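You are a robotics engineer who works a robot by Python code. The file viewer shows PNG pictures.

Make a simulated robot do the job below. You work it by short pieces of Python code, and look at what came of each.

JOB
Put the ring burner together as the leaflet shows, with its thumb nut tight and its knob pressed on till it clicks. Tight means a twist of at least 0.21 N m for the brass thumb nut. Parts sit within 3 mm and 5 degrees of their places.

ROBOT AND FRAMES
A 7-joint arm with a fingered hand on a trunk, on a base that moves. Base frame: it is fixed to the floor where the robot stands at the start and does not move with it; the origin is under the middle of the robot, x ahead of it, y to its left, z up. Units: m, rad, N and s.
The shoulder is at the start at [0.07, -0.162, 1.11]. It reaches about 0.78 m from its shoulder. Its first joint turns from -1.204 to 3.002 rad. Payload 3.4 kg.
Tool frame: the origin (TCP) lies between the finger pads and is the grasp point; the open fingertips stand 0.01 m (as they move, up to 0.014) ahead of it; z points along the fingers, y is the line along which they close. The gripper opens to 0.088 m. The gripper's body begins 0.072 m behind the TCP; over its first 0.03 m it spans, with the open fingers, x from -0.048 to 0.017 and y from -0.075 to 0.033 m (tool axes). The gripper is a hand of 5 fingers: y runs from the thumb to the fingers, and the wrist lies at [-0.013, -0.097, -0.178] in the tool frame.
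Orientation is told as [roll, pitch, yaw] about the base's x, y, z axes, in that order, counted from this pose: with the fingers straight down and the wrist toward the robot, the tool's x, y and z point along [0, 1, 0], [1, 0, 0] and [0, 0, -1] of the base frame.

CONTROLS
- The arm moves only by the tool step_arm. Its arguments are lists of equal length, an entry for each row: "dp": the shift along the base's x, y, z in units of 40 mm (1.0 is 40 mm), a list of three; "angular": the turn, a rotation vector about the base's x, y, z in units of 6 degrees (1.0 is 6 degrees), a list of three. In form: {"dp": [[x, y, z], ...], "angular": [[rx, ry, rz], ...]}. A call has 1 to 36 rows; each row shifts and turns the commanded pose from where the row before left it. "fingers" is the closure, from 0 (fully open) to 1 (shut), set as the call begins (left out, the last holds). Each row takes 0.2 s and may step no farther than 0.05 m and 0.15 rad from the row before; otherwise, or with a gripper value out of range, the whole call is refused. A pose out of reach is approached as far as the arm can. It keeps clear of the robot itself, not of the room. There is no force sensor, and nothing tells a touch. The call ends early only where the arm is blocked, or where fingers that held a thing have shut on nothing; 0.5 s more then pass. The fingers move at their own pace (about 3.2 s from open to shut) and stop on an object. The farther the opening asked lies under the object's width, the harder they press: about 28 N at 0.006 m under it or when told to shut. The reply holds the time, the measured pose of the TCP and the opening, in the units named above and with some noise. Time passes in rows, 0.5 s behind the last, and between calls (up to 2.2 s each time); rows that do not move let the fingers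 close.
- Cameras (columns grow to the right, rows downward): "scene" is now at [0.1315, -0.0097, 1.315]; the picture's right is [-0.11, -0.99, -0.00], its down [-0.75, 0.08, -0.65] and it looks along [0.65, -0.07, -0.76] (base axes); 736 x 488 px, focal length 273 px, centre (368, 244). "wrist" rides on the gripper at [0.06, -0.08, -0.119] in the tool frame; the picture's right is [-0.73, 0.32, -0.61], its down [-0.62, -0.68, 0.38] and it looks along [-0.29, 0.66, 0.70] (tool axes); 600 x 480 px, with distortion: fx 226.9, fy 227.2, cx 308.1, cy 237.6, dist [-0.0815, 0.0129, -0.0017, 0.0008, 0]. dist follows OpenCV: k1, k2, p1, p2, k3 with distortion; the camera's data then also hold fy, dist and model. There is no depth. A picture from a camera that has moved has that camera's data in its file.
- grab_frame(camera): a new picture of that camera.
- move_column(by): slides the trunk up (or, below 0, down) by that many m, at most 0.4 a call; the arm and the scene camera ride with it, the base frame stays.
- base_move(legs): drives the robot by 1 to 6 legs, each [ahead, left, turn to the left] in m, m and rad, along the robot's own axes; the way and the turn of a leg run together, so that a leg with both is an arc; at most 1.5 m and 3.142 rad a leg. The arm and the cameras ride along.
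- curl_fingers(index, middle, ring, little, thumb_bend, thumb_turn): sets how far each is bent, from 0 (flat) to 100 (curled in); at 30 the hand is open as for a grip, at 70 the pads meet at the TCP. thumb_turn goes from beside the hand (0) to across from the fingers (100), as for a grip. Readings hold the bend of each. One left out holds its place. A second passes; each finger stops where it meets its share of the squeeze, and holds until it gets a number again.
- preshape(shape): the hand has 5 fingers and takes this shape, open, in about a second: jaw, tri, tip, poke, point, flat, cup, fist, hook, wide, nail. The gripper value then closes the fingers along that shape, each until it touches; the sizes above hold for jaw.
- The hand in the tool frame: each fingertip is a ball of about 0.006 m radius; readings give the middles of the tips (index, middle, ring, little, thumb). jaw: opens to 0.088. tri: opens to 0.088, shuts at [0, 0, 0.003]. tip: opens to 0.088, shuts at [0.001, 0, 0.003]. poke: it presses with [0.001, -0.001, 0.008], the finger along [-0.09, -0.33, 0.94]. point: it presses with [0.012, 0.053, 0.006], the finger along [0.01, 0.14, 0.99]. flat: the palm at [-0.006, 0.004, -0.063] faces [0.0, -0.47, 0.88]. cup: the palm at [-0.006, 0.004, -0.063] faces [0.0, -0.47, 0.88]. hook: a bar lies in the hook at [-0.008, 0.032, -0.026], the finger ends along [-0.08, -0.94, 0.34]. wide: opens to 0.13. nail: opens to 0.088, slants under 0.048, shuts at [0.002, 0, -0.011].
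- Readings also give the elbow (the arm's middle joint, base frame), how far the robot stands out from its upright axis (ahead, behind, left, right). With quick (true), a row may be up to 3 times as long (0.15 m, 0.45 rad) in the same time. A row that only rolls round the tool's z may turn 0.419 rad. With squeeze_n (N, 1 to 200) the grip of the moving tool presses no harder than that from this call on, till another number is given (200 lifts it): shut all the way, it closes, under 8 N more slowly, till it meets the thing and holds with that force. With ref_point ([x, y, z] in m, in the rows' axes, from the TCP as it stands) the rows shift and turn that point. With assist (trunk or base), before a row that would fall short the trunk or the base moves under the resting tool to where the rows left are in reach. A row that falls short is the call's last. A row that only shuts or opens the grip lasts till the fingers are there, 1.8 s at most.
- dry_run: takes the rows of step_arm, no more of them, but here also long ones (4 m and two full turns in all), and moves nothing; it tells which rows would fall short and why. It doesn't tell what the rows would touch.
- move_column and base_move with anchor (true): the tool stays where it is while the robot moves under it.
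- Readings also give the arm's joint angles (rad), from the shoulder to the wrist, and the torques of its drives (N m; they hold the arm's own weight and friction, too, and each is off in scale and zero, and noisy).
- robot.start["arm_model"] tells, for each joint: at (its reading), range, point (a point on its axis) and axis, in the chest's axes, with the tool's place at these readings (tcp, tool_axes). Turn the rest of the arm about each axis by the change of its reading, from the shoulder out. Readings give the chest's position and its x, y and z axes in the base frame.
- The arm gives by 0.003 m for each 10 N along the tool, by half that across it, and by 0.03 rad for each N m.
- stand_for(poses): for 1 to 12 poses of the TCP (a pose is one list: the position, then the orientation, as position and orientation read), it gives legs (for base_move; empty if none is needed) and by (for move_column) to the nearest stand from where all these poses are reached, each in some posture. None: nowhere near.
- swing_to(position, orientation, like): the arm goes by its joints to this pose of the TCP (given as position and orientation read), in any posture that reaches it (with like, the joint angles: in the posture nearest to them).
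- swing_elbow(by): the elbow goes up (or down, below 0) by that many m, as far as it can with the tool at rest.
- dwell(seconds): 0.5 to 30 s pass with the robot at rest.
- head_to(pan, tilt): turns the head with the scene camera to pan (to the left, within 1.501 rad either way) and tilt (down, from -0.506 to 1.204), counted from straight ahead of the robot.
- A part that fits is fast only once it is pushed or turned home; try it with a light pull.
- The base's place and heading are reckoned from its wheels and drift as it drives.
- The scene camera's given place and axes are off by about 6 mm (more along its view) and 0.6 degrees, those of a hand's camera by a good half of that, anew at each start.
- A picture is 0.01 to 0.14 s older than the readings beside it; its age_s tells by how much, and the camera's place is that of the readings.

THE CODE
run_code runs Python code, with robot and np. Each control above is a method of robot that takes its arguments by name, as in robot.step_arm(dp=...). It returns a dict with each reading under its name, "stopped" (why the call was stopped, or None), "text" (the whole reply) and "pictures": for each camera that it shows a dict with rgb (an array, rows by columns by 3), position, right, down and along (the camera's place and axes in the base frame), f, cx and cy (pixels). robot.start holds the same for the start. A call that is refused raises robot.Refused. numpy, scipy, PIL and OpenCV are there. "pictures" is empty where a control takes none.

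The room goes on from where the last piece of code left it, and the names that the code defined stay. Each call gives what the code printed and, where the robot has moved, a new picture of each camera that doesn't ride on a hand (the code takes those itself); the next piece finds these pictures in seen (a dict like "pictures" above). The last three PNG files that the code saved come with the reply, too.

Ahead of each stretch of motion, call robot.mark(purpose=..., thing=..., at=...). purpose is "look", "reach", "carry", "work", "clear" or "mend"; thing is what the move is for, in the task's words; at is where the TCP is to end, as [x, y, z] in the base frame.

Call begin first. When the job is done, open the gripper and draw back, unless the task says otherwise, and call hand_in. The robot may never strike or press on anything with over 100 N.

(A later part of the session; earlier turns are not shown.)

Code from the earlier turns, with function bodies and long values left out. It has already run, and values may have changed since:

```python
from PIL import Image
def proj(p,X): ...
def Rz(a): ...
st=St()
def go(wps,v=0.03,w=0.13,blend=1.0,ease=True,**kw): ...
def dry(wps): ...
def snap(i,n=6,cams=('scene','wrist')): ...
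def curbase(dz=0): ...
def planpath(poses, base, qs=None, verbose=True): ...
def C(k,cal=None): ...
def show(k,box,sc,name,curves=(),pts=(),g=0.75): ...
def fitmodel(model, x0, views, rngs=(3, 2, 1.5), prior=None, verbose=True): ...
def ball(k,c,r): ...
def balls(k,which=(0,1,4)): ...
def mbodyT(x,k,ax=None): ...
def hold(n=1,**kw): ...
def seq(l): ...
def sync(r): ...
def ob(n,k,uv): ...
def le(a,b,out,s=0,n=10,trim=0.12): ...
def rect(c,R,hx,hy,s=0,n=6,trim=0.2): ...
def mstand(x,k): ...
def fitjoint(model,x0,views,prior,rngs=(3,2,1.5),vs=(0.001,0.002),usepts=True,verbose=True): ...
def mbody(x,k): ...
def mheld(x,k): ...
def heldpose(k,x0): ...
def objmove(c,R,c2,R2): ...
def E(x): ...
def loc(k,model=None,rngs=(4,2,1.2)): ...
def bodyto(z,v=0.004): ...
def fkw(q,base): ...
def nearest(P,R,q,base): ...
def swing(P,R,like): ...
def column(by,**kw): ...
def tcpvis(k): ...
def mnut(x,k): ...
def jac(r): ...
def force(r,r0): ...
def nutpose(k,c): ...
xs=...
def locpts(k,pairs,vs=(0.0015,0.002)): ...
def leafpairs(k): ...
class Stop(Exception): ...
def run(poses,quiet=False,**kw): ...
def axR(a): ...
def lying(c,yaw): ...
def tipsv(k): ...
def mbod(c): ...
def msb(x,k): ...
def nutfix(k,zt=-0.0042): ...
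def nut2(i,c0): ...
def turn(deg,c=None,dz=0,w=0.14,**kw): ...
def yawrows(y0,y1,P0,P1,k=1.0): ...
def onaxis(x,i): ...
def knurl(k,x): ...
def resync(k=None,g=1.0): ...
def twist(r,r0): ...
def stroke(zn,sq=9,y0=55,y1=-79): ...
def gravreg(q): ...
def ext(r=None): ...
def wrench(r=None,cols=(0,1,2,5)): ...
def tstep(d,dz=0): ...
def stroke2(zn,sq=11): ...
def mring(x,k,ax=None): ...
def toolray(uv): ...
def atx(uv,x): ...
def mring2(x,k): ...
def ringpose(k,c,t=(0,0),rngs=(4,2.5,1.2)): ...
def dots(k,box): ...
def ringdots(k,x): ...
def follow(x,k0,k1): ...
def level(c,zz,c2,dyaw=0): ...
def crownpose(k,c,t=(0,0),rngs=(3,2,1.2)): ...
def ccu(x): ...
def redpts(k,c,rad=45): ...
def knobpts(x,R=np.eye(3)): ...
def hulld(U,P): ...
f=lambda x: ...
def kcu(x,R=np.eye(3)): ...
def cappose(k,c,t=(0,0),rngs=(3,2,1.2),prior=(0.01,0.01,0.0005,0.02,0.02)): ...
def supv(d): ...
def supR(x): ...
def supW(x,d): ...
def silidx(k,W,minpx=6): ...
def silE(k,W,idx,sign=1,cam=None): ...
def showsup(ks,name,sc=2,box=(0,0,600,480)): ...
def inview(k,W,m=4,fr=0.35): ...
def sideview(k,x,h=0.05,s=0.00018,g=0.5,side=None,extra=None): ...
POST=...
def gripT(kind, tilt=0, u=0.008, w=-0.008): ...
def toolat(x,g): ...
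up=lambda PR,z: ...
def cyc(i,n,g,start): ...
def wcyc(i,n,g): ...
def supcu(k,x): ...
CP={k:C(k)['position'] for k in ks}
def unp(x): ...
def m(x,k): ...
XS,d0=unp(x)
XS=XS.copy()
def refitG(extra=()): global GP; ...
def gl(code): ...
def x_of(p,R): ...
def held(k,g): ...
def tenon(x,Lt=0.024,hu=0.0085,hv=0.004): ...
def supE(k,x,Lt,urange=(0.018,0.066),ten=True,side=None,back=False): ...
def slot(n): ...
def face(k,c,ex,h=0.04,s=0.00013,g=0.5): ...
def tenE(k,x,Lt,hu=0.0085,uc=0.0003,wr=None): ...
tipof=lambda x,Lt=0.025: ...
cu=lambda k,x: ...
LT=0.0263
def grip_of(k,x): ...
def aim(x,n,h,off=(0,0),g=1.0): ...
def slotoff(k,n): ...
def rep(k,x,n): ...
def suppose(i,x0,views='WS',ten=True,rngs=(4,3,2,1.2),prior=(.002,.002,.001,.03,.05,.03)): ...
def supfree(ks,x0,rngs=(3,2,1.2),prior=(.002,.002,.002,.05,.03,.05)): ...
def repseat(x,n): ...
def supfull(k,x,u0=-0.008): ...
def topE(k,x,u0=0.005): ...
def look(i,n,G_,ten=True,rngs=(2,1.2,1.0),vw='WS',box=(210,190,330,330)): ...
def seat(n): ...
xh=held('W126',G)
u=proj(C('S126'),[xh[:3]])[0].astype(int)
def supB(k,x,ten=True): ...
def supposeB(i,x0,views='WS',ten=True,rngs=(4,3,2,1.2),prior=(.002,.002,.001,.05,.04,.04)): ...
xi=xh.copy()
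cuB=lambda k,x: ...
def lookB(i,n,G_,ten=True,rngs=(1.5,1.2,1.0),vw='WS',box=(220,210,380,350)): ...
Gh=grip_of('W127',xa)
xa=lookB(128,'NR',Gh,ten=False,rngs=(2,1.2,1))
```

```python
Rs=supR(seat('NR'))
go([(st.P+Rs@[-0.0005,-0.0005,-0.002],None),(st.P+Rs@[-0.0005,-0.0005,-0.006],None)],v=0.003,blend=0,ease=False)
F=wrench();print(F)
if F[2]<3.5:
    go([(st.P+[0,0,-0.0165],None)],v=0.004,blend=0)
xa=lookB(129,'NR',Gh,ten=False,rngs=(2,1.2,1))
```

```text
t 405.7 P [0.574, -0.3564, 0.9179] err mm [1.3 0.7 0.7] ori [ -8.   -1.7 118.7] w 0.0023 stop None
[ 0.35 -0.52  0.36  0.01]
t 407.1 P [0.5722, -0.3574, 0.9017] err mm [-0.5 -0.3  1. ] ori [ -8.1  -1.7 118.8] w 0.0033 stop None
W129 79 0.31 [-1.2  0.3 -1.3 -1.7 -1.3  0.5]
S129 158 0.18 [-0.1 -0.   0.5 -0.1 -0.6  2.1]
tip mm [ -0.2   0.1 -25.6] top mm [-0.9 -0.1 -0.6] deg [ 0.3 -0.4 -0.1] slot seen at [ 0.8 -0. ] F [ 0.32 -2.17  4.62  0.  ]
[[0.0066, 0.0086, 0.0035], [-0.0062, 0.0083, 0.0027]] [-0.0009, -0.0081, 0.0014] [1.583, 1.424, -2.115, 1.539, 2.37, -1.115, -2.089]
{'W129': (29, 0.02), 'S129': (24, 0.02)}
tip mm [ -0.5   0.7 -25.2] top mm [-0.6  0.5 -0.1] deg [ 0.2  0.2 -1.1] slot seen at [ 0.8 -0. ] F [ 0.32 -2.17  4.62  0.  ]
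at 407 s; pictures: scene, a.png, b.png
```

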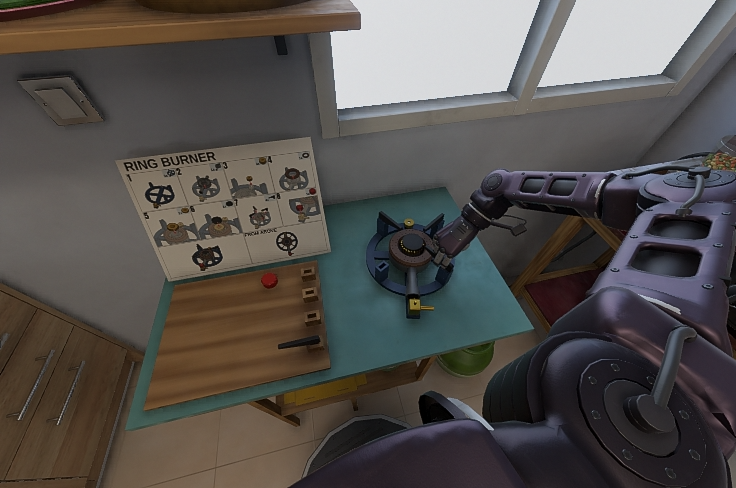

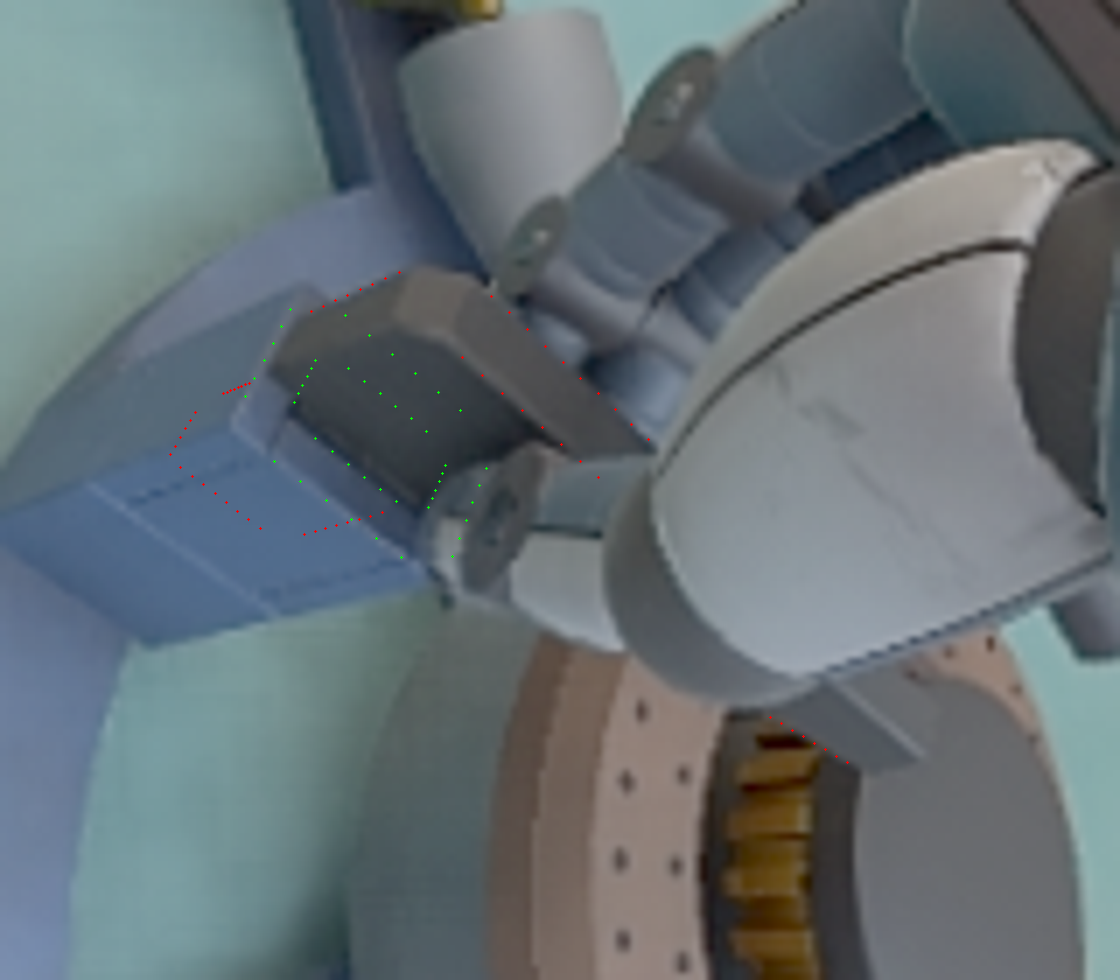

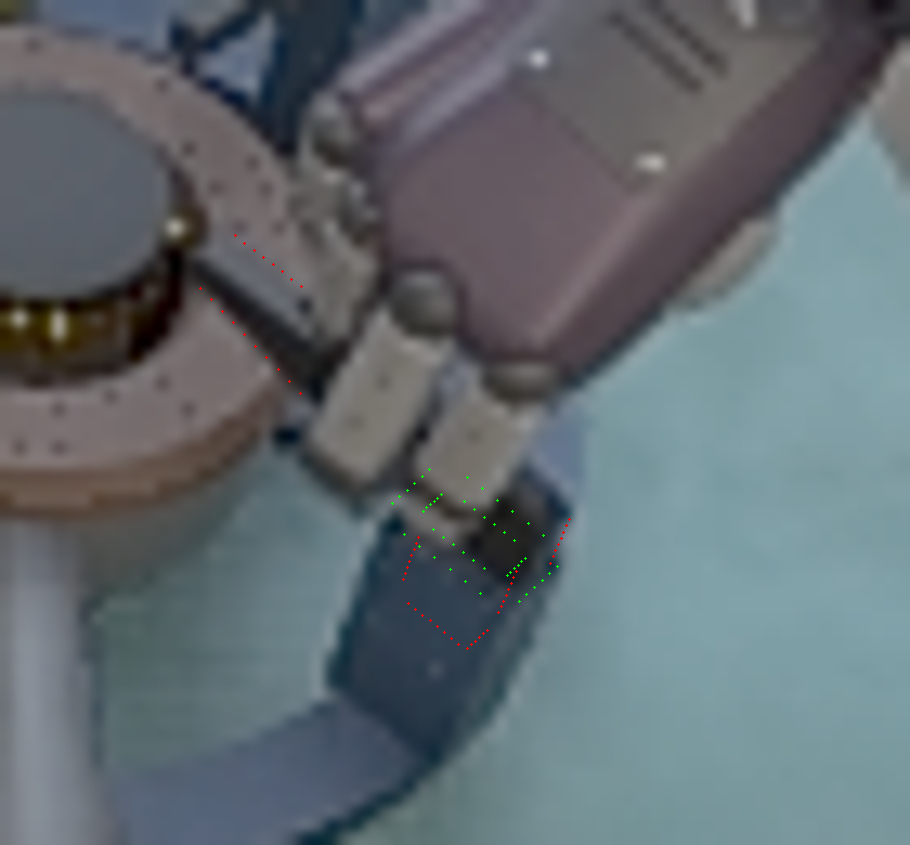

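```python
robot.mark(purpose='clear',thing='pan support 3',at=[float(v) for v in st.P+[0,0,0.047]])
run([(st.P+[0,0,0.0015],st.R)]*4,fingers=0.66)
go([(st.P+[0,0,0.046],None)],v=0.018)
snap(130);loc('W130',rngs=(6,3,2,1.2));loc('S130')
xNR=supposeB(130,xa,'WS',ten=False,rngs=(2,1.2,1),prior=(.001,.001,.001,.05,.02,.03));repseat(xNR,'NR')
show('W130',(150,170,420,480),3.6,'a.png',[supcu('W130',xNR),supcu('W130',seat('FR')),supcu('W130',seat('FL'))],g=0.55)
resync('W130')
for tl in (-5,0,5):
    dry(wcyc(0,'NL',gripT('B',tl,0.011,-0.007)))
    poses,s_=cyc(0,'NL',gripT('B',tl,0.011,-0.007),(st.P,st.R));pp=planpath(poses,curbase(),np.array(st.r['joint angles']));print(tl,pp[1],None if pp[0] is None else pp[0][-1])
```

```text
t 408.4 P [0.5718, -0.3569, 0.9012] err mm [-0.9  0.2 -1. ] ori [ -8.   -1.7 118.8] w 0.0302 stop None
t 409.8 P [0.5736, -0.3565, 0.9494] err mm [0.9 0.6 1.2] ori [ -8.   -1.7 118.8] w 0.0303 stop None
W130 122 0.16 [ 0.4 -0.5  0.  -1.8 -1.5  1.6]
S130 143 0.17 [-0.2  0.   1.2 -0.1 -0.6  0.5]
{'W130': (32, 0.07), 'S130': (25, 0.05)}
NR top mm [-0.2  0.1  1. ] deg [ 0.9  1.9 -1.1]
every row is in reach
fingertips at the last pose, as now bent (base frame): [[0.619, -0.206, 0.956], [0.627, -0.218, 0.955], [0.613, -0.248, 1.004], [0.618, -0.256, 1.008], [0.587, -0.235, 0.956]]
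-5 0.25 (array([ 0.2002,  1.1449, -0.2826,  2.1787,  0.9867, -1.136 ,  0.479 ]), array([ 0.3707, -0.4982,  1.0984]))
every row is in reach
fingertips at the last pose, as now bent (base frame): [[0.619, -0.206, 0.956], [0.627, -0.219, 0.956], [0.611, -0.245, 1.006], [0.615, -0.253, 1.011], [0.587, -0.235, 0.956]]
0 0.26 (array([ 0.3146,  1.2033, -0.4538,  2.221 ,  0.8887, -1.1319,  0.572 ]), array([ 0.3806, -0.5011,  1.1164]))
every row is in reach
fingertips at the last pose, as now bent (base frame): [[0.619, -0.206, 0.955], [0.627, -0.219, 0.956], [0.609, -0.241, 1.007], [0.613, -0.249, 1.013], [0.587, -0.235, 0.956]]
5 0.24 (array([ 0.4916,  1.2502, -0.6872,  2.2594,  0.7891, -1.1429,  0.669 ]), array([ 0.3924, -0.5012,  1.1346]))
at 410 s; pictures: scene, a.png
```

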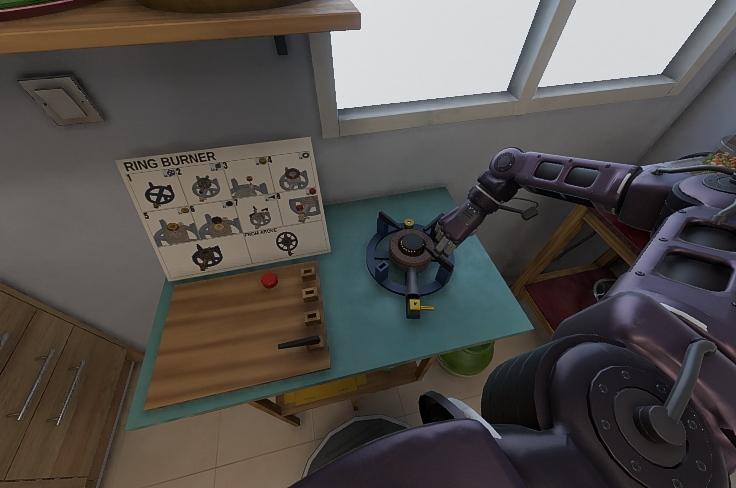

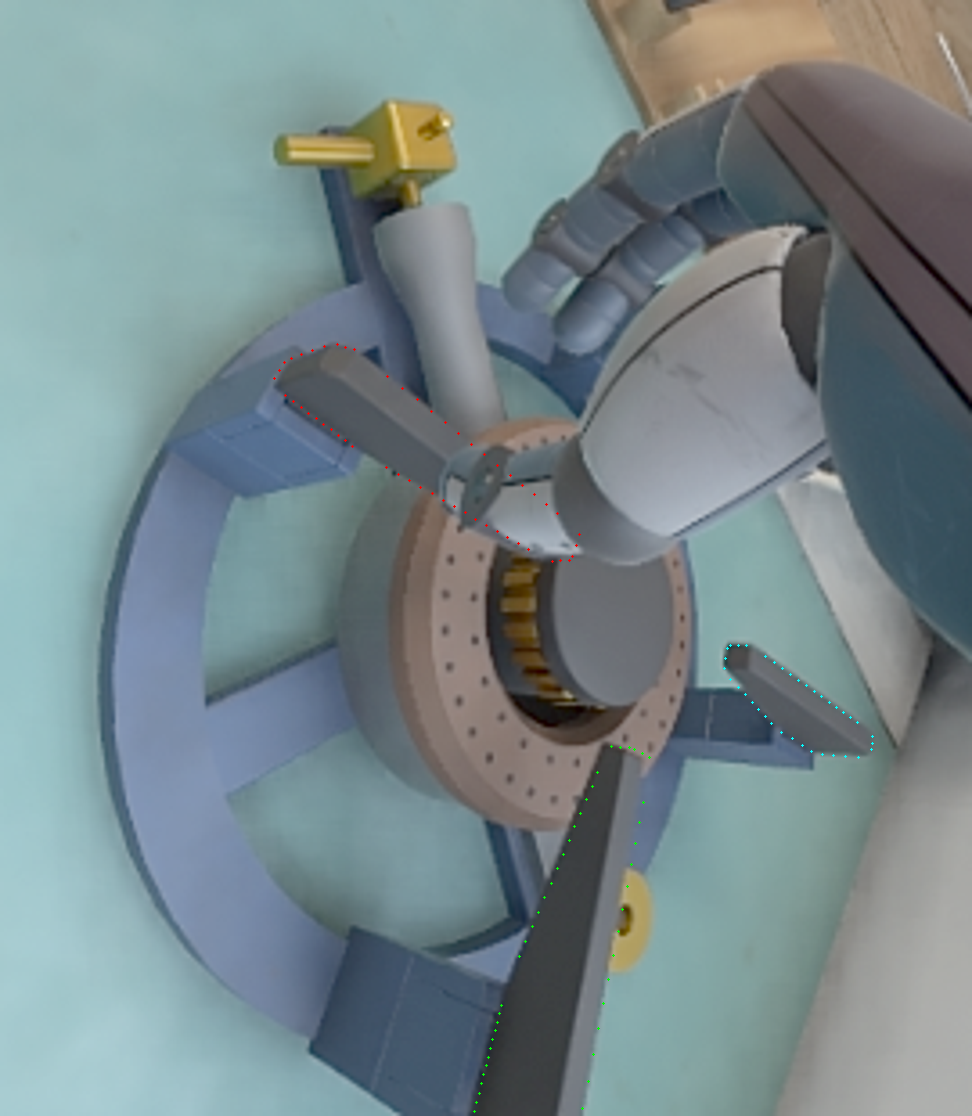

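```python
G=gripT('B',2,0.011,-0.007);X0=XS[0].copy();X0[2]=0.8795;X0[5]=np.radians(3);X0[4]=0;X0[3]=np.radians(92);a=toolat(X0,G)
robot.mark(purpose='reach',thing='pan support 4',at=[float(v) for v in a[0]])
go([(a[0]+[0.006,-0.02,0.075],a[1],0.04),(a[0]+[0,0,0.05],None,0.02),(a[0]+[0,0,0.03],None,0.014)],fingers=0.66)
snap(131);print(tcpvis('W131')[0],st.P,st.r['joint angles'],wrench())
CP['W131']=C('W131')['position']
xq=fitmodel(lambda x,k:supB(k,np.r_[x,X0[2:]],False)[:3],X0[:2],['W131'],rngs=(5,3,1.5));print(xq,X0[:2])
show('W131',(150,140,380,380),5,'a.png',[supcu('W131',X0),supcu('W131',np.r_[xq,X0[2:]])]+balls('W131'),g=0.55)
```

```text
t 412.8 P [0.459, -0.0267, 0.9] err mm [ 1.2  0.  -1.9] ori [   0.7    0.1 -178.4] w 0.0303 stop None
[ 0.4594 -0.0255  0.9003] [ 0.4578 -0.0267  0.9019] [1.496, 0.386, -1.983, 1.691, 2.135, -1.21, -1.787] [0.01 0.11 1.08 0.07]
{'W131': (26, 0.1)}
[ 0.4576 -0.0361] [ 0.4582 -0.0373]
at 413 s; pictures: scene, a.png
```

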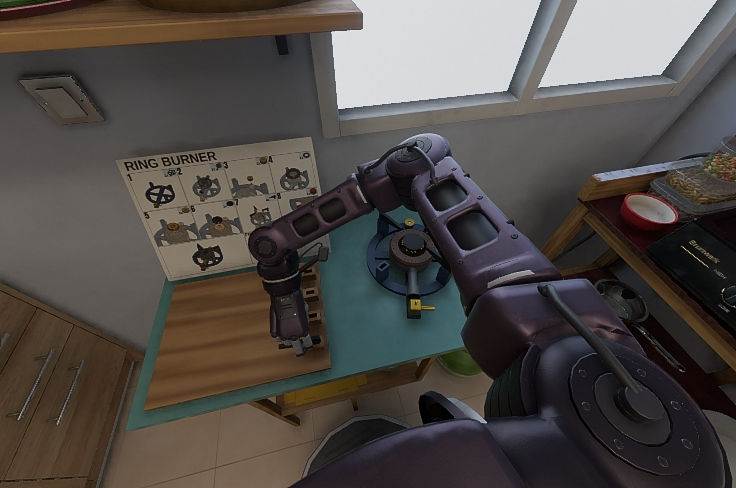

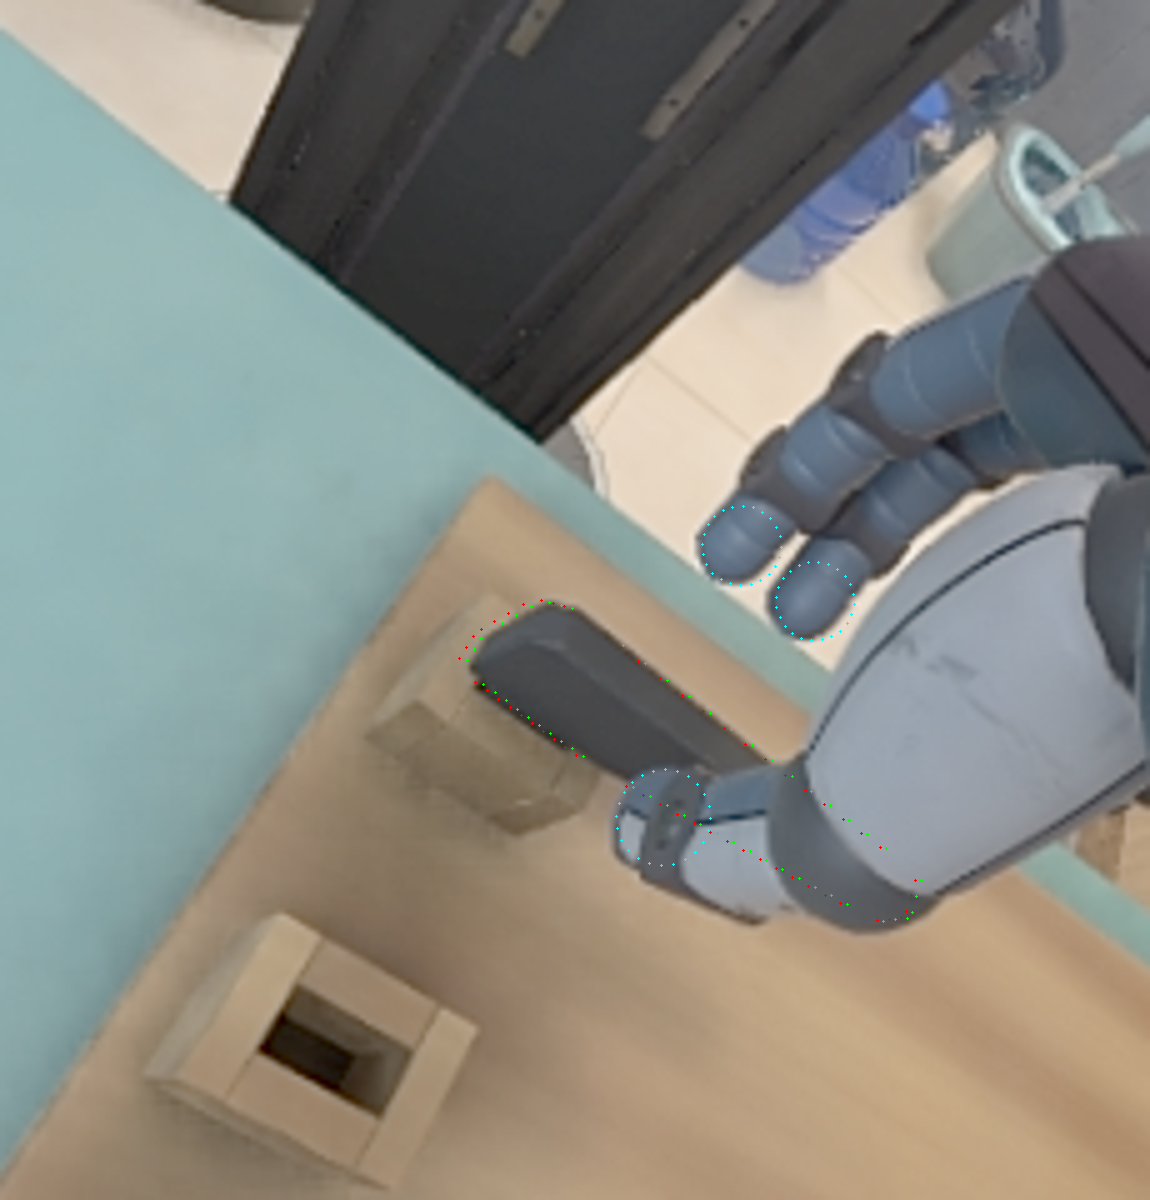

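```python
resync('W131');st.P[2]+=0.0005
a=toolat(np.r_[xq,X0[2:]],G);a=(a[0]+a[1]@[0,0.0004,0],a[1])
go([a],v=0.011)
hold(3,fingers=1,squeeze_n=12)
print(st.r['fingertips'],wrench())
snap(132);print(tcpvis('W132')[0],st.P)
show('W132',(170,170,380,380),5,'a.png',[supcu('W132',held('W132',G))]+balls('W132'),g=0.55)
b_=toolat(seat('NL'),G);Rup=toolat(np.r_[X0[:4],0,0],G)[1]
WP=[(st.P+[0,-0.001,0.034],Rup,0.008),(st.P+[0.005,-0.012,0.085],Rz(-0.15)@Rup,0.022),(b_[0]+[-0.008,0.010,0.066],b_[1],0.034),(b_[0]+[0,0,0.039],None,0.012)]
dry(WP+[b_])
```

```text
t 414.1 P [0.4571, -0.0275, 0.8724] err mm [ 0.2 -2.   0.5] ori [   0.7    0.1 -178.4] w 0.0303 stop None
t 416.3 P [0.4571, -0.0272, 0.8724] err mm [ 0.2 -1.7  0.5] ori [   0.6    0.1 -178.4] w 0.0023 stop None
[[0.0072, 0.0075, 0.004], [-0.0063, 0.0074, 0.0025], [-0.0209, -0.0058, -0.0526], [-0.03, -0.0071, -0.0569], [0.0001, -0.0087, 0.0021]] [-0.86  0.15 -0.93  0.01]
[ 0.4549 -0.0269  0.8715] [ 0.4569 -0.0255  0.8719]
every row is in reach
fingertips at the last pose, as now bent (base frame): [[0.607, -0.215, 0.9], [0.613, -0.226, 0.901], [0.609, -0.244, 0.957], [0.613, -0.252, 0.962], [0.596, -0.23, 0.902]]
at 416 s; pictures: scene, a.png
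```

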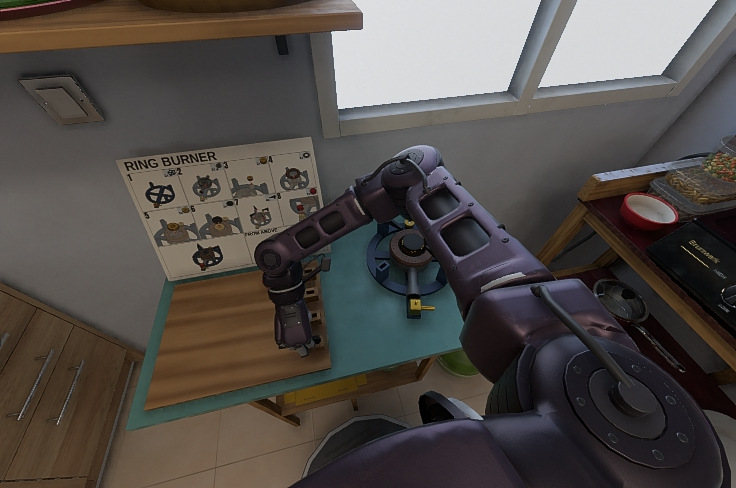

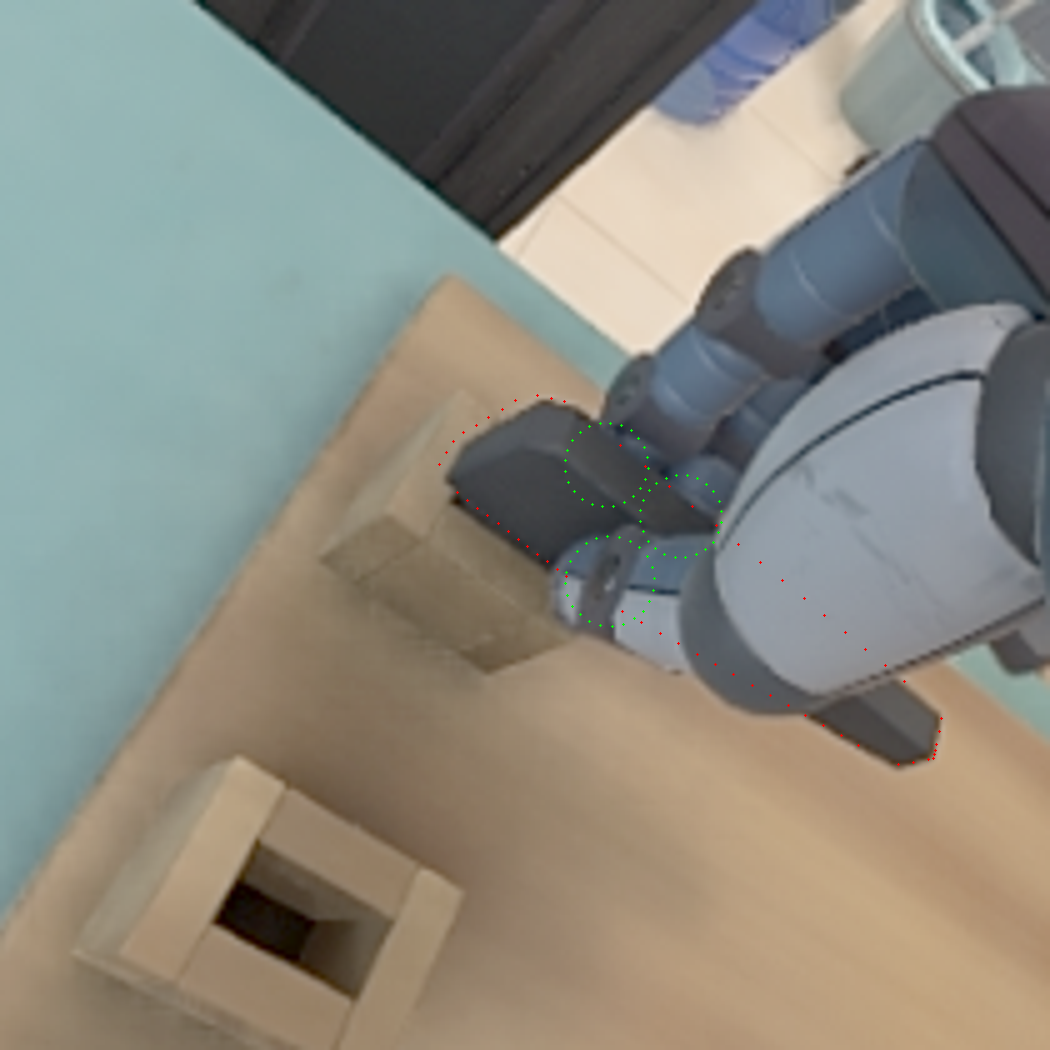

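```python
robot.mark(purpose='carry',thing='pan support 4',at=[float(v) for v in b_[0]])
go(WP,w=0.125)
snap(133);loc('W133',rngs=(6,3,2,1.2));loc('S133');print(tcpvis('W133')[0],st.P,wrench(),st.r['joint angles'],st.r['fingertips'])
xh=held('W133',G);rep('W133',xh,'NL')
for k in('W133','S133'): CP[k]=C(k)['position']
show('W133',(220,210,380,350),7,'a.png',[supcu('W133',xh),tenon(xh,LT),slot('NL')],g=0.55)
u=proj(C('S133'),[xh[:3]])[0].astype(int)
show('S133',(u[0]-35,u[1]-35,u[0]+45,u[1]+40),12,'b.png',[supcu('S133',xh),tenon(xh,LT),slot('NL')],g=0.55)
show('W133',(0,0,600,480),2,'c.png',[np.vstack([e[0] for e in mstand(xs,'W133')])])
```

```text
t 422.7 P [0.6035, -0.2238, 0.9425] err mm [-1.  -0.4 -0.6] ori [-2.1 -0.1 31.5] w 0.0018 stop None
W133 116 0.18 [ 0.9 -0.6 -0.4 -1.8  1.5 -1. ]
S133 147 0.19 [-0.3  0.3  0.1  0.6 -0.1  1.2]
[ 0.6043 -0.2239  0.9436] [ 0.6045 -0.2234  0.9431] [-1.04 -0.89  1.01  0.05] [1.651, 1.333, -2.077, 2.227, 0.716, -0.808, 1.004] [[0.0067, 0.0064, 0.0037], [-0.0082, 0.0072, 0.002], [-0.0211, -0.004, -0.0553], [-0.031, -0.0052, -0.0582], [-0.0012, -0.0088, 0.0027]]
tip mm [ 0.7 -0.2 14.4] top mm [ 0.3 -0.4 39.5] deg [ 0.2 -0.2 -0.3] slot seen at [ 0. -0.] F [-1.04 -0.89  1.01  0.05]
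at 423 s; pictures: scene, a.png, b.png, c.png
```

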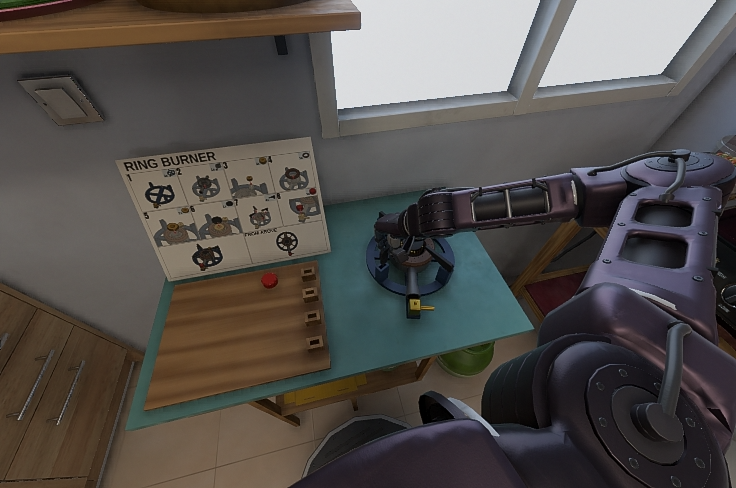

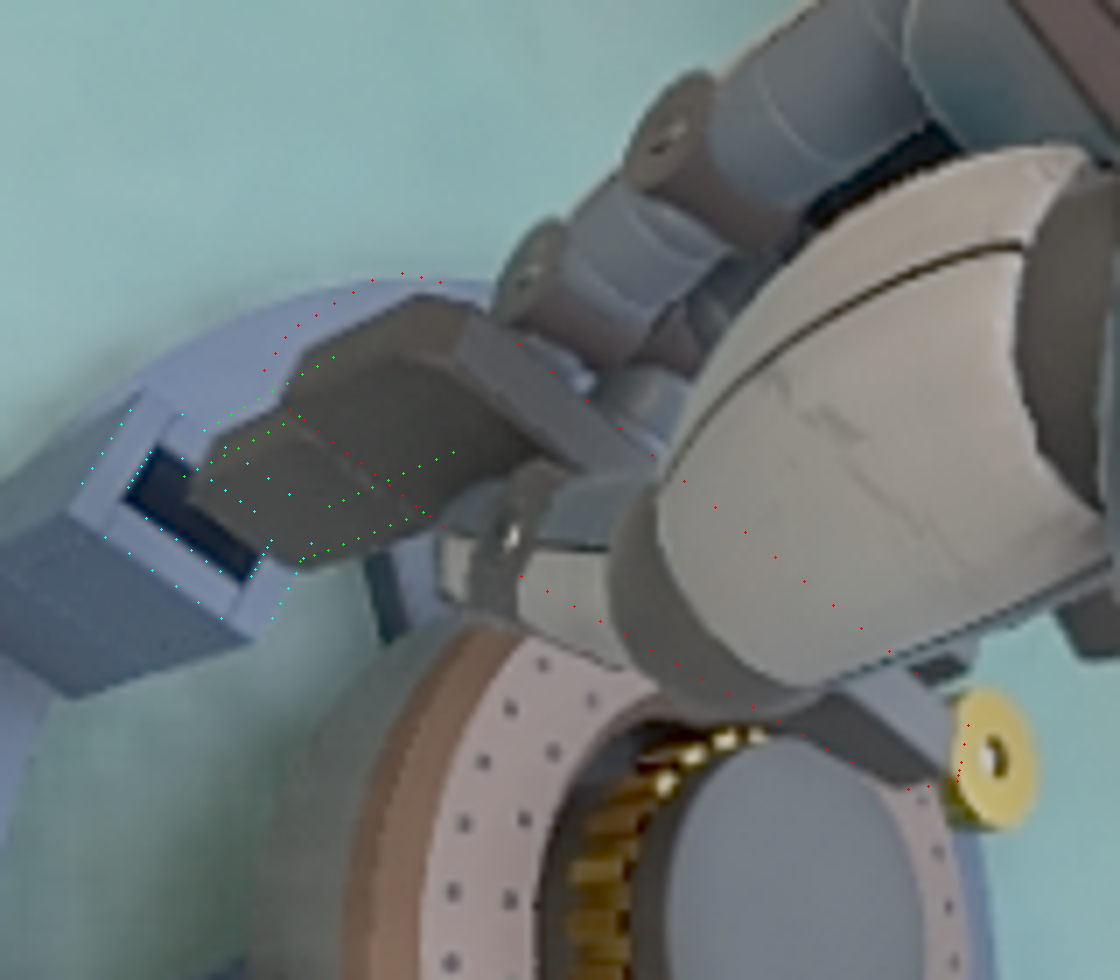

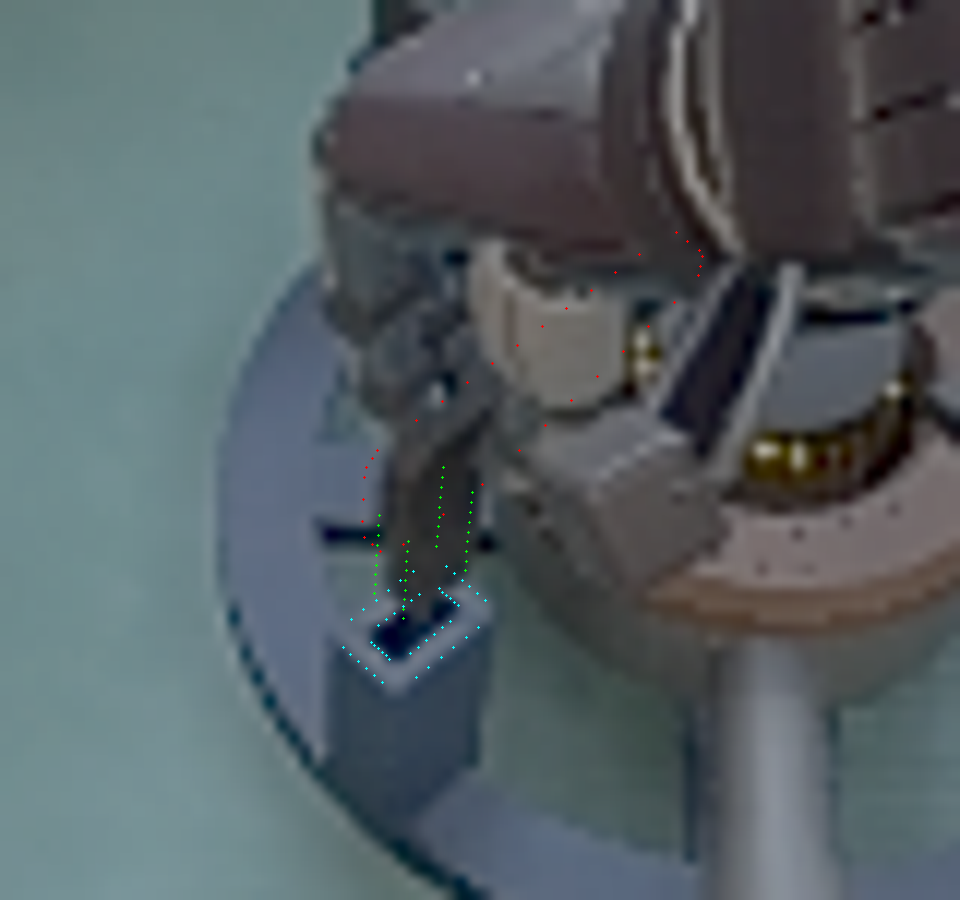

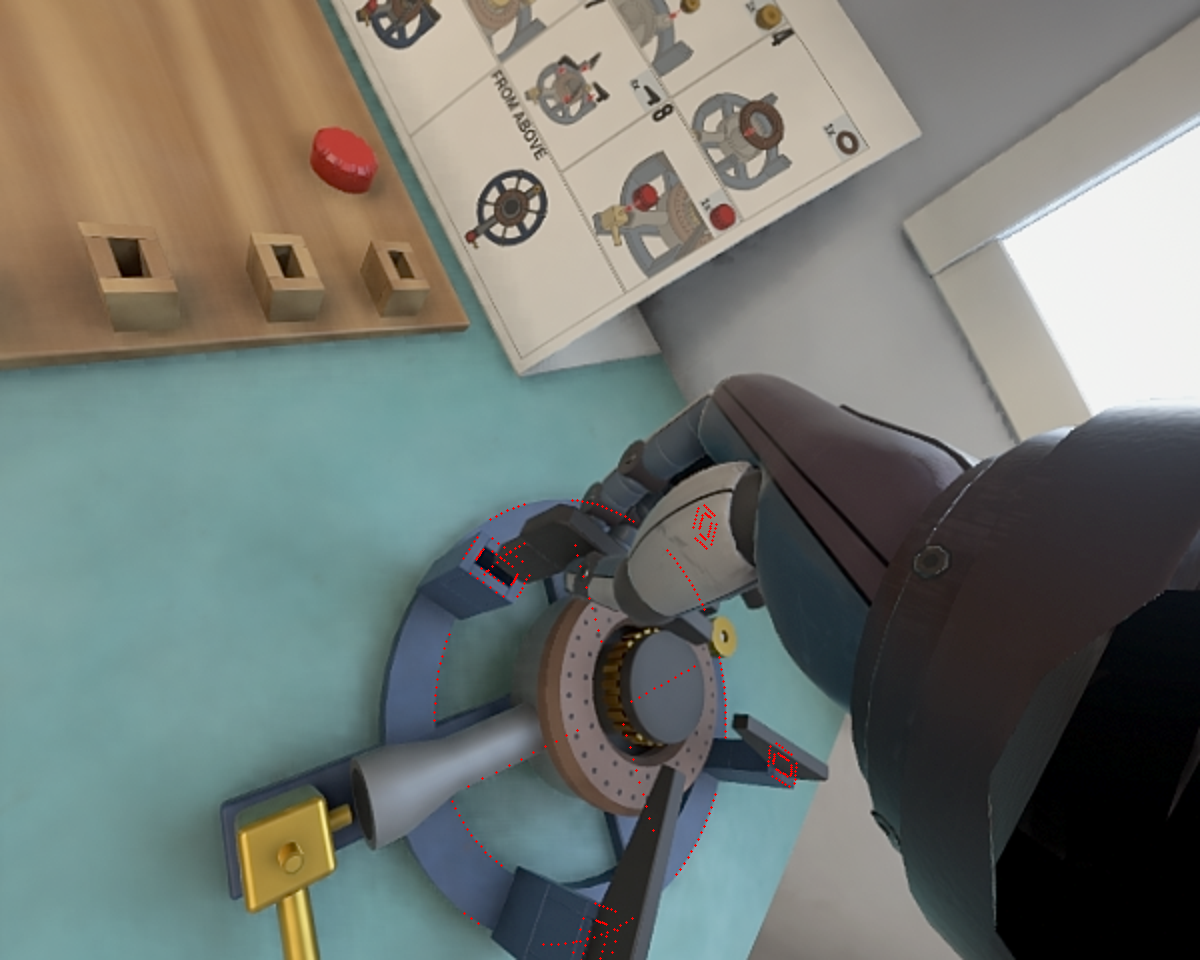

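```python
def supB2(k,x,ten=True):
    e=supB(k,x,ten);return e if k[0]=='W' else e[:1]+e[3:]
def supposeB2(i,x0,views='WS',ten=True,rngs=(3,2,1.2,1),prior=(.002,.002,.00005,.05,.04,.04)):
    ks=[v+str(i) for v in views]
    for k in ks: CP[k]=C(k)['position']
    return fitmodel(lambda x,k:supB2(k,x,ten),x0[:6],ks,rngs=rngs,prior=prior)
for dz in (0,0.001):
    xi=xh.copy();xi[:3]+=supR(xh)@[0.002,-0.001,dz];xi[3]+=0.02
    for vw in('W','WS'):
        xa=supposeB2(133,xi,vw);rep('W133',xa,'NL')
        g_=grip_of('W133',xa);print('   tips v',np.round((np.array(st.r['fingertips'])@g_[1].T+g_[0])[[0,1,4],1],4))
show('W133',(220,210,380,350),7,'a.png',cuB('W133',xa)+[slot('NL')],g=0.55)
show('S133',(u[0]-35,u[1]-35,u[0]+45,u[1]+40),12,'b.png',cuB('S133',xa)+[slot('NL')],g=0.55)
```

```text
{'W133': (42, 0.19)}
tip mm [ 0.5 -3.  14.6] top mm [ 3.3 -0.4 39.5] deg [-2.9  3.6  2.1] slot seen at [ 0. -0.] F [-1.04 -0.89  1.01  0.05]
   tips v [ 0.0069  0.007  -0.0086]
{'W133': (44, 0.2), 'S133': (28, 0.23)}
tip mm [ 0.5 -3.  14.6] top mm [ 3.3 -0.4 39.5] deg [-2.9  3.7  2.1] slot seen at [ 0. -0.] F [-1.04 -0.89  1.01  0.05]
   tips v [ 0.0069  0.007  -0.0086]
{'W133': (47, 0.19)}
tip mm [ 0.3 -3.4 15.5] top mm [ 2.9 -1.1 40.5] deg [-2.5  3.4  2.1] slot seen at [ 0. -0.] F [-1.04 -0.89  1.01  0.05]
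   tips v [ 0.0076  0.0077 -0.0079]
{'W133': (49, 0.19), 'S133': (27, 0.21)}
tip mm [-0.1 -3.3 15.6] top mm [ 3.1 -1.1 40.5] deg [-2.5  4.1  2.4] slot seen at [ 0. -0.] F [-1.04 -0.89  1.01  0.05]
   tips v [ 0.0076  0.0076 -0.008 ]
at 423 s; pictures: a.png, b.png
```

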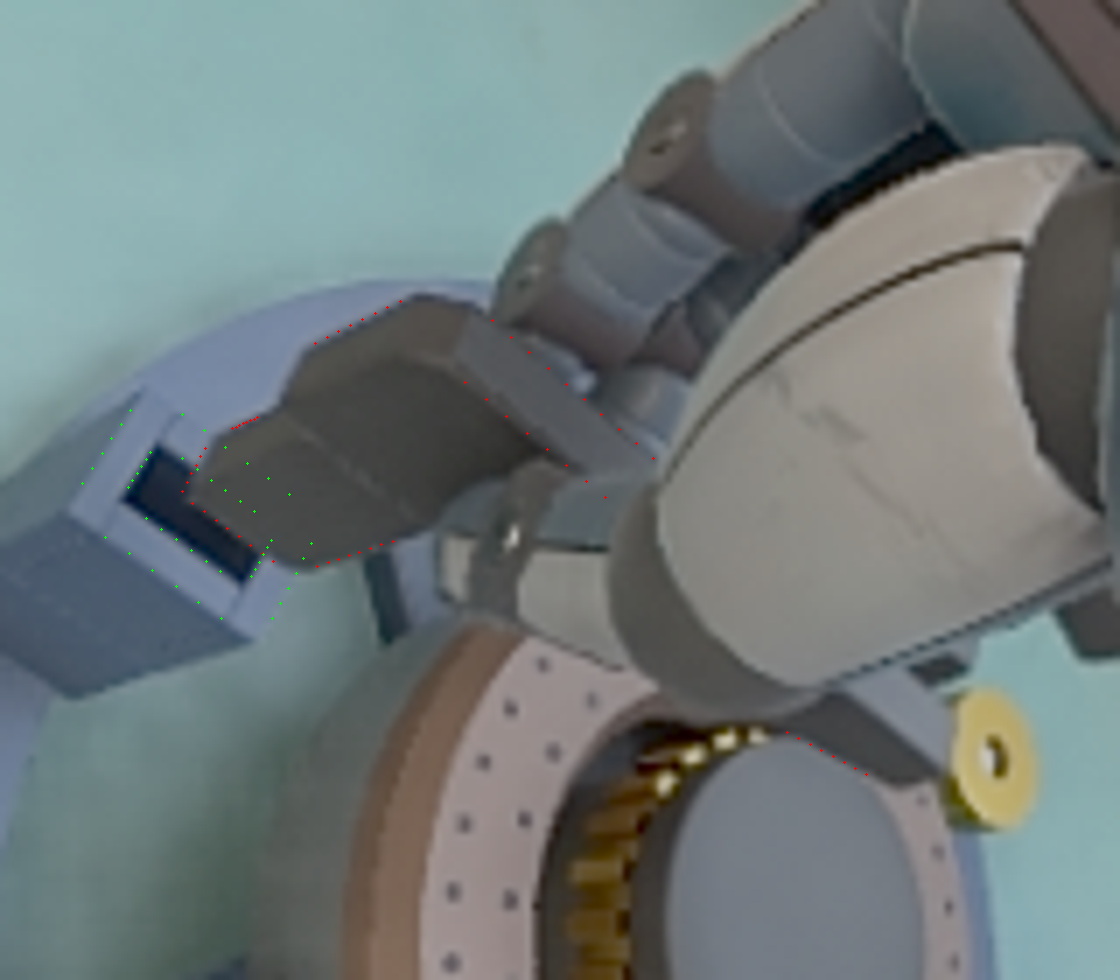

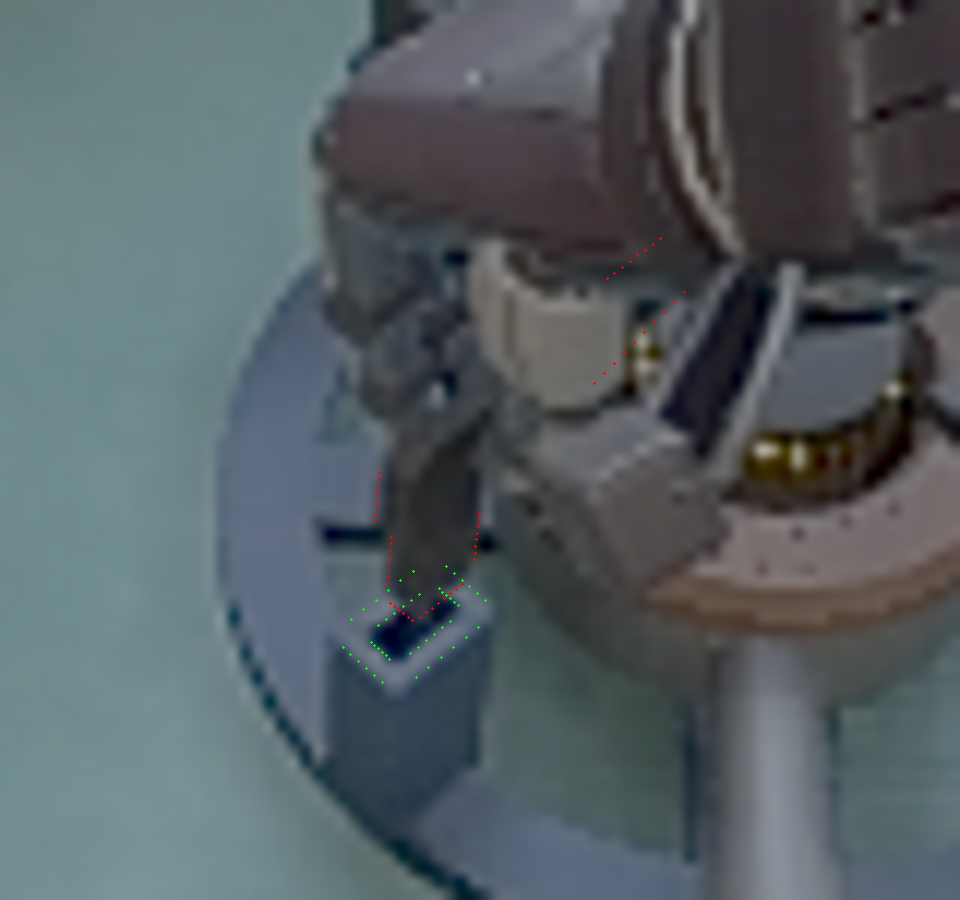

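```python
xi=xa.copy();xi[2]-=0.0003;xa=(supposeB2(133,xi,'W')+supposeB2(133,xi,'WS'))/2;Gh=grip_of('W133',xa)
go([aim(xa,'NL',0.0045,(0.0,-0.0004))],v=0.005,w=0.05)
def lookB2(i,n,G_,ten=True,rngs=(2,1.2,1.0),vw='WS',box=(220,210,380,350)):
    snap(i);w_,s_='W%d'%i,'S%d'%i;loc(w_,rngs=(6,3,2,1.2));loc(s_);x0=held(w_,G_);rep(w_,x0,n);print(st.r['fingertips'][:2],st.r['fingertips'][4],st.r['joint angles'])
    x1=supposeB2(i,x0,vw,ten=ten,rngs=rngs,prior=(.001,.001,.00005,.05,.03,.03) if ten else (.001,.001,.0001,.05,.01,.02));rep(w_,x1,n)
    show(w_,box,7,'a.png',cuB(w_,x1)+[slot(n)],g=0.55)
    u=proj(C(s_),[POST[n][0]])[0].astype(int)
    show(s_,(u[0]-35,u[1]-40,u[0]+35,u[1]+25),13,'b.png',cuB(s_,x1)+[slot(n)],g=0.55)
    return x1
xa=lookB2(134,'NL',Gh,vw='W')
```

```text
{'W133': (51, 0.19)}
{'W133': (44, 0.17), 'S133': (28, 0.22)}
t 423.8 P [0.6044, -0.2219, 0.9339] err mm [ 0.9 -1.2  0.9] ori [-5.6 -2.6 29.1] w 0.0018 stop None
W134 114 0.19 [ 0.1 -0.5 -0.2 -0.8 -1.   0.4]
S134 126 0.18 [-0.7  0.4  0.3  0.4  0.2  0.3]
tip mm [ 0.7 -0.6  5. ] top mm [ 0.6 -0.3 30.1] deg [-0.4  0.2 -0.3] slot seen at [0. 0.] F [ 0.32  0.16 -1.43  0.07]
[[0.0067, 0.0064, 0.0037], [-0.0082, 0.0072, 0.002]] [-0.0012, -0.0088, 0.0027] [1.58, 1.306, -2.066, 2.267, 0.515, -0.89, 1.168]
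{'W134': (56, 0.16)}
tip mm [ 0.7 -0.7  5. ] top mm [ 0.6 -0.4 30.1] deg [-0.3  0.2 -0.2] slot seen at [0. 0.] F [ 0.32  0.16 -1.43  0.07]
Traceback (most recent call last):
  File "code155", line 10, in <module>
    xa=lookB2(134,'NL',Gh,vw='W')
  File "code155", line 8, in lookB2
    show(s_,(u[0]-35,u[1]-40,u[0]+35,u[1]+25),13,'b.png',cuB(s_,x1)+[slot(n)],g=0.55)
                                                         ~~~^^^^^^^
  File "code146", line 19, in <lambda>
    cuB=lambda k,x:[np.vstack([e[0] for e in supB(k,x)])]
                                             ~~~~^^^^^
  File "code146", line 2, in supB
    R=supR(x);Wp=lambda p:x[:3]+R@np.array(p);b,h,b2,L,t,ch,T,_=d0;b=0.0133;cam=R.T@(CP[k]-x[:3]);s=np.sign(cam[1]);hb=lambda u:-h+(h-t)*(u-b2)/(L-b2);hv=T/2
                                                                                     ~~^^^
KeyError: 'S134'
at 424 s; pictures: scene, a.png
```

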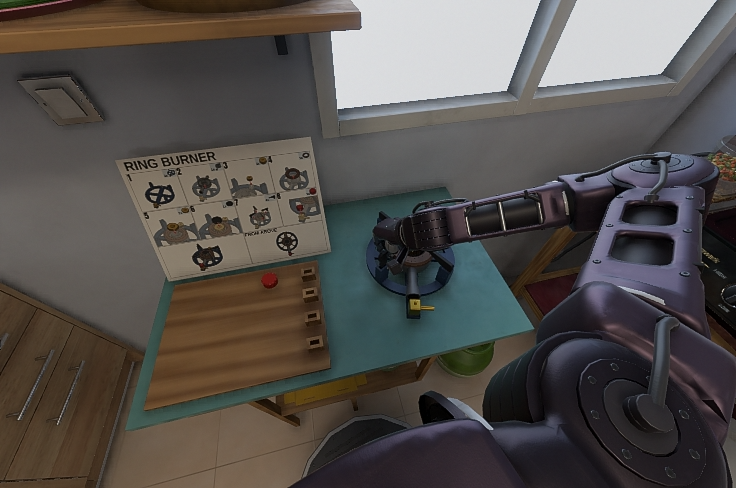

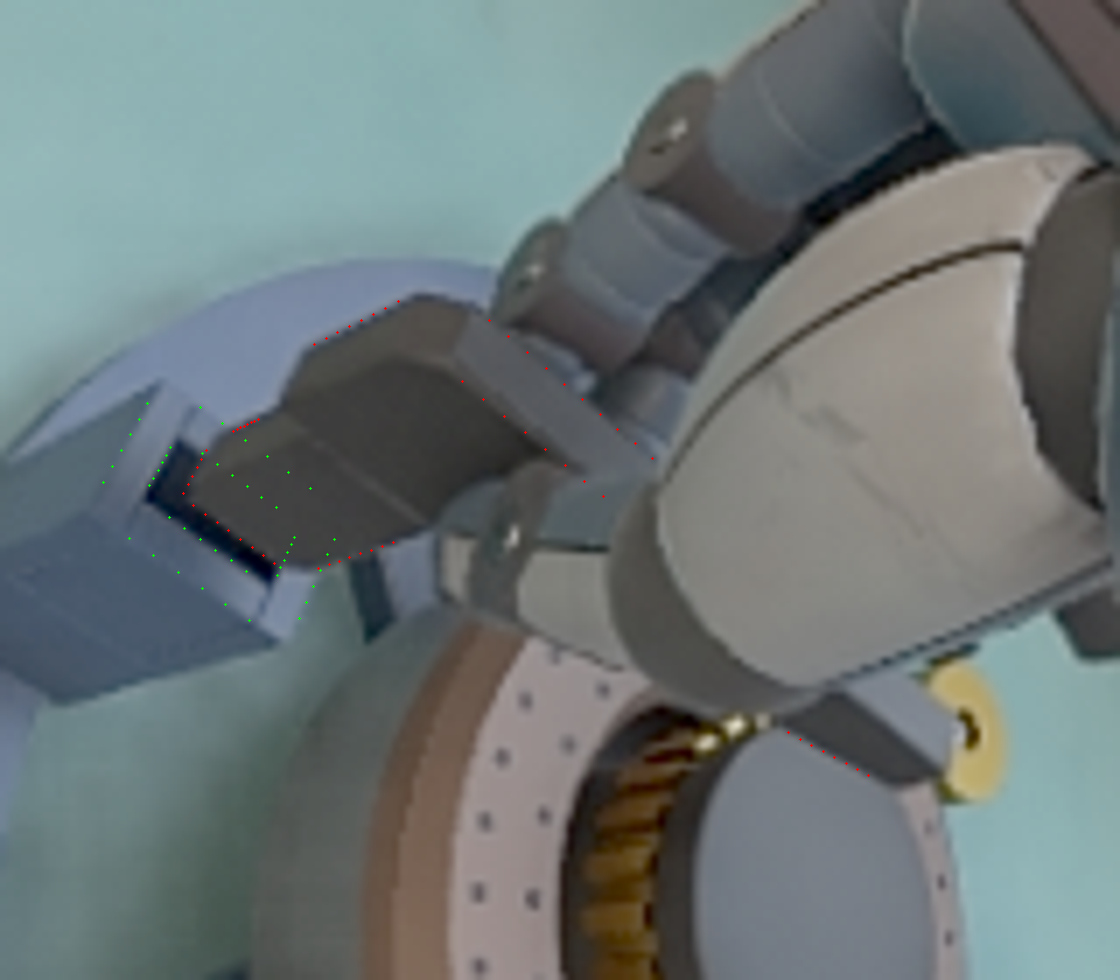

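```python
xa=held('W134',Gh)
go([aim(xa,'NL',0.002,(-0.0001,0.0)),aim(xa,'NL',-0.005,(-0.0001,0.0))],v=0.0025,w=0.03,blend=0)
xa=lookB2(135,'NL',Gh,ten=False)
```

```text
t 425.5 P [0.6032, -0.2219, 0.9245] err mm [-0.2 -2.2  1.5] ori [-5.8 -2.9 29.7] w 0.0018 stop None
W135 87 0.24 [ 0.4 -0.4  0.9 -0.8 -1.5  0.7]
S135 103 0.3 [-0.5 -0.1  1.1 -0.4 -0.3  0.2]
tip mm [ 1.  -0.9 -5.2] top mm [ 0.7 -0.9 19.9] deg [0.1 0.  0.1] slot seen at [-0.1 -0.1] F [-1.14 -0.59  0.95  0.06]
[[0.0067, 0.0064, 0.0037], [-0.0082, 0.0072, 0.002]] [-0.0012, -0.0088, 0.0027] [1.541, 1.299, -2.07, 2.253, 0.457, -0.871, 1.196]
{'W135': (24, 0.05), 'S135': (7, 0.2)}
tip mm [ 2.   1.4 -5.2] top mm [ 0.9 -0.9 19.8] deg [ 2.7 -0.9 -0.7] slot seen at [-0.1 -0.1] F [-1.14 -0.59  0.95  0.06]
at 426 s; pictures: scene, a.png, b.png
```

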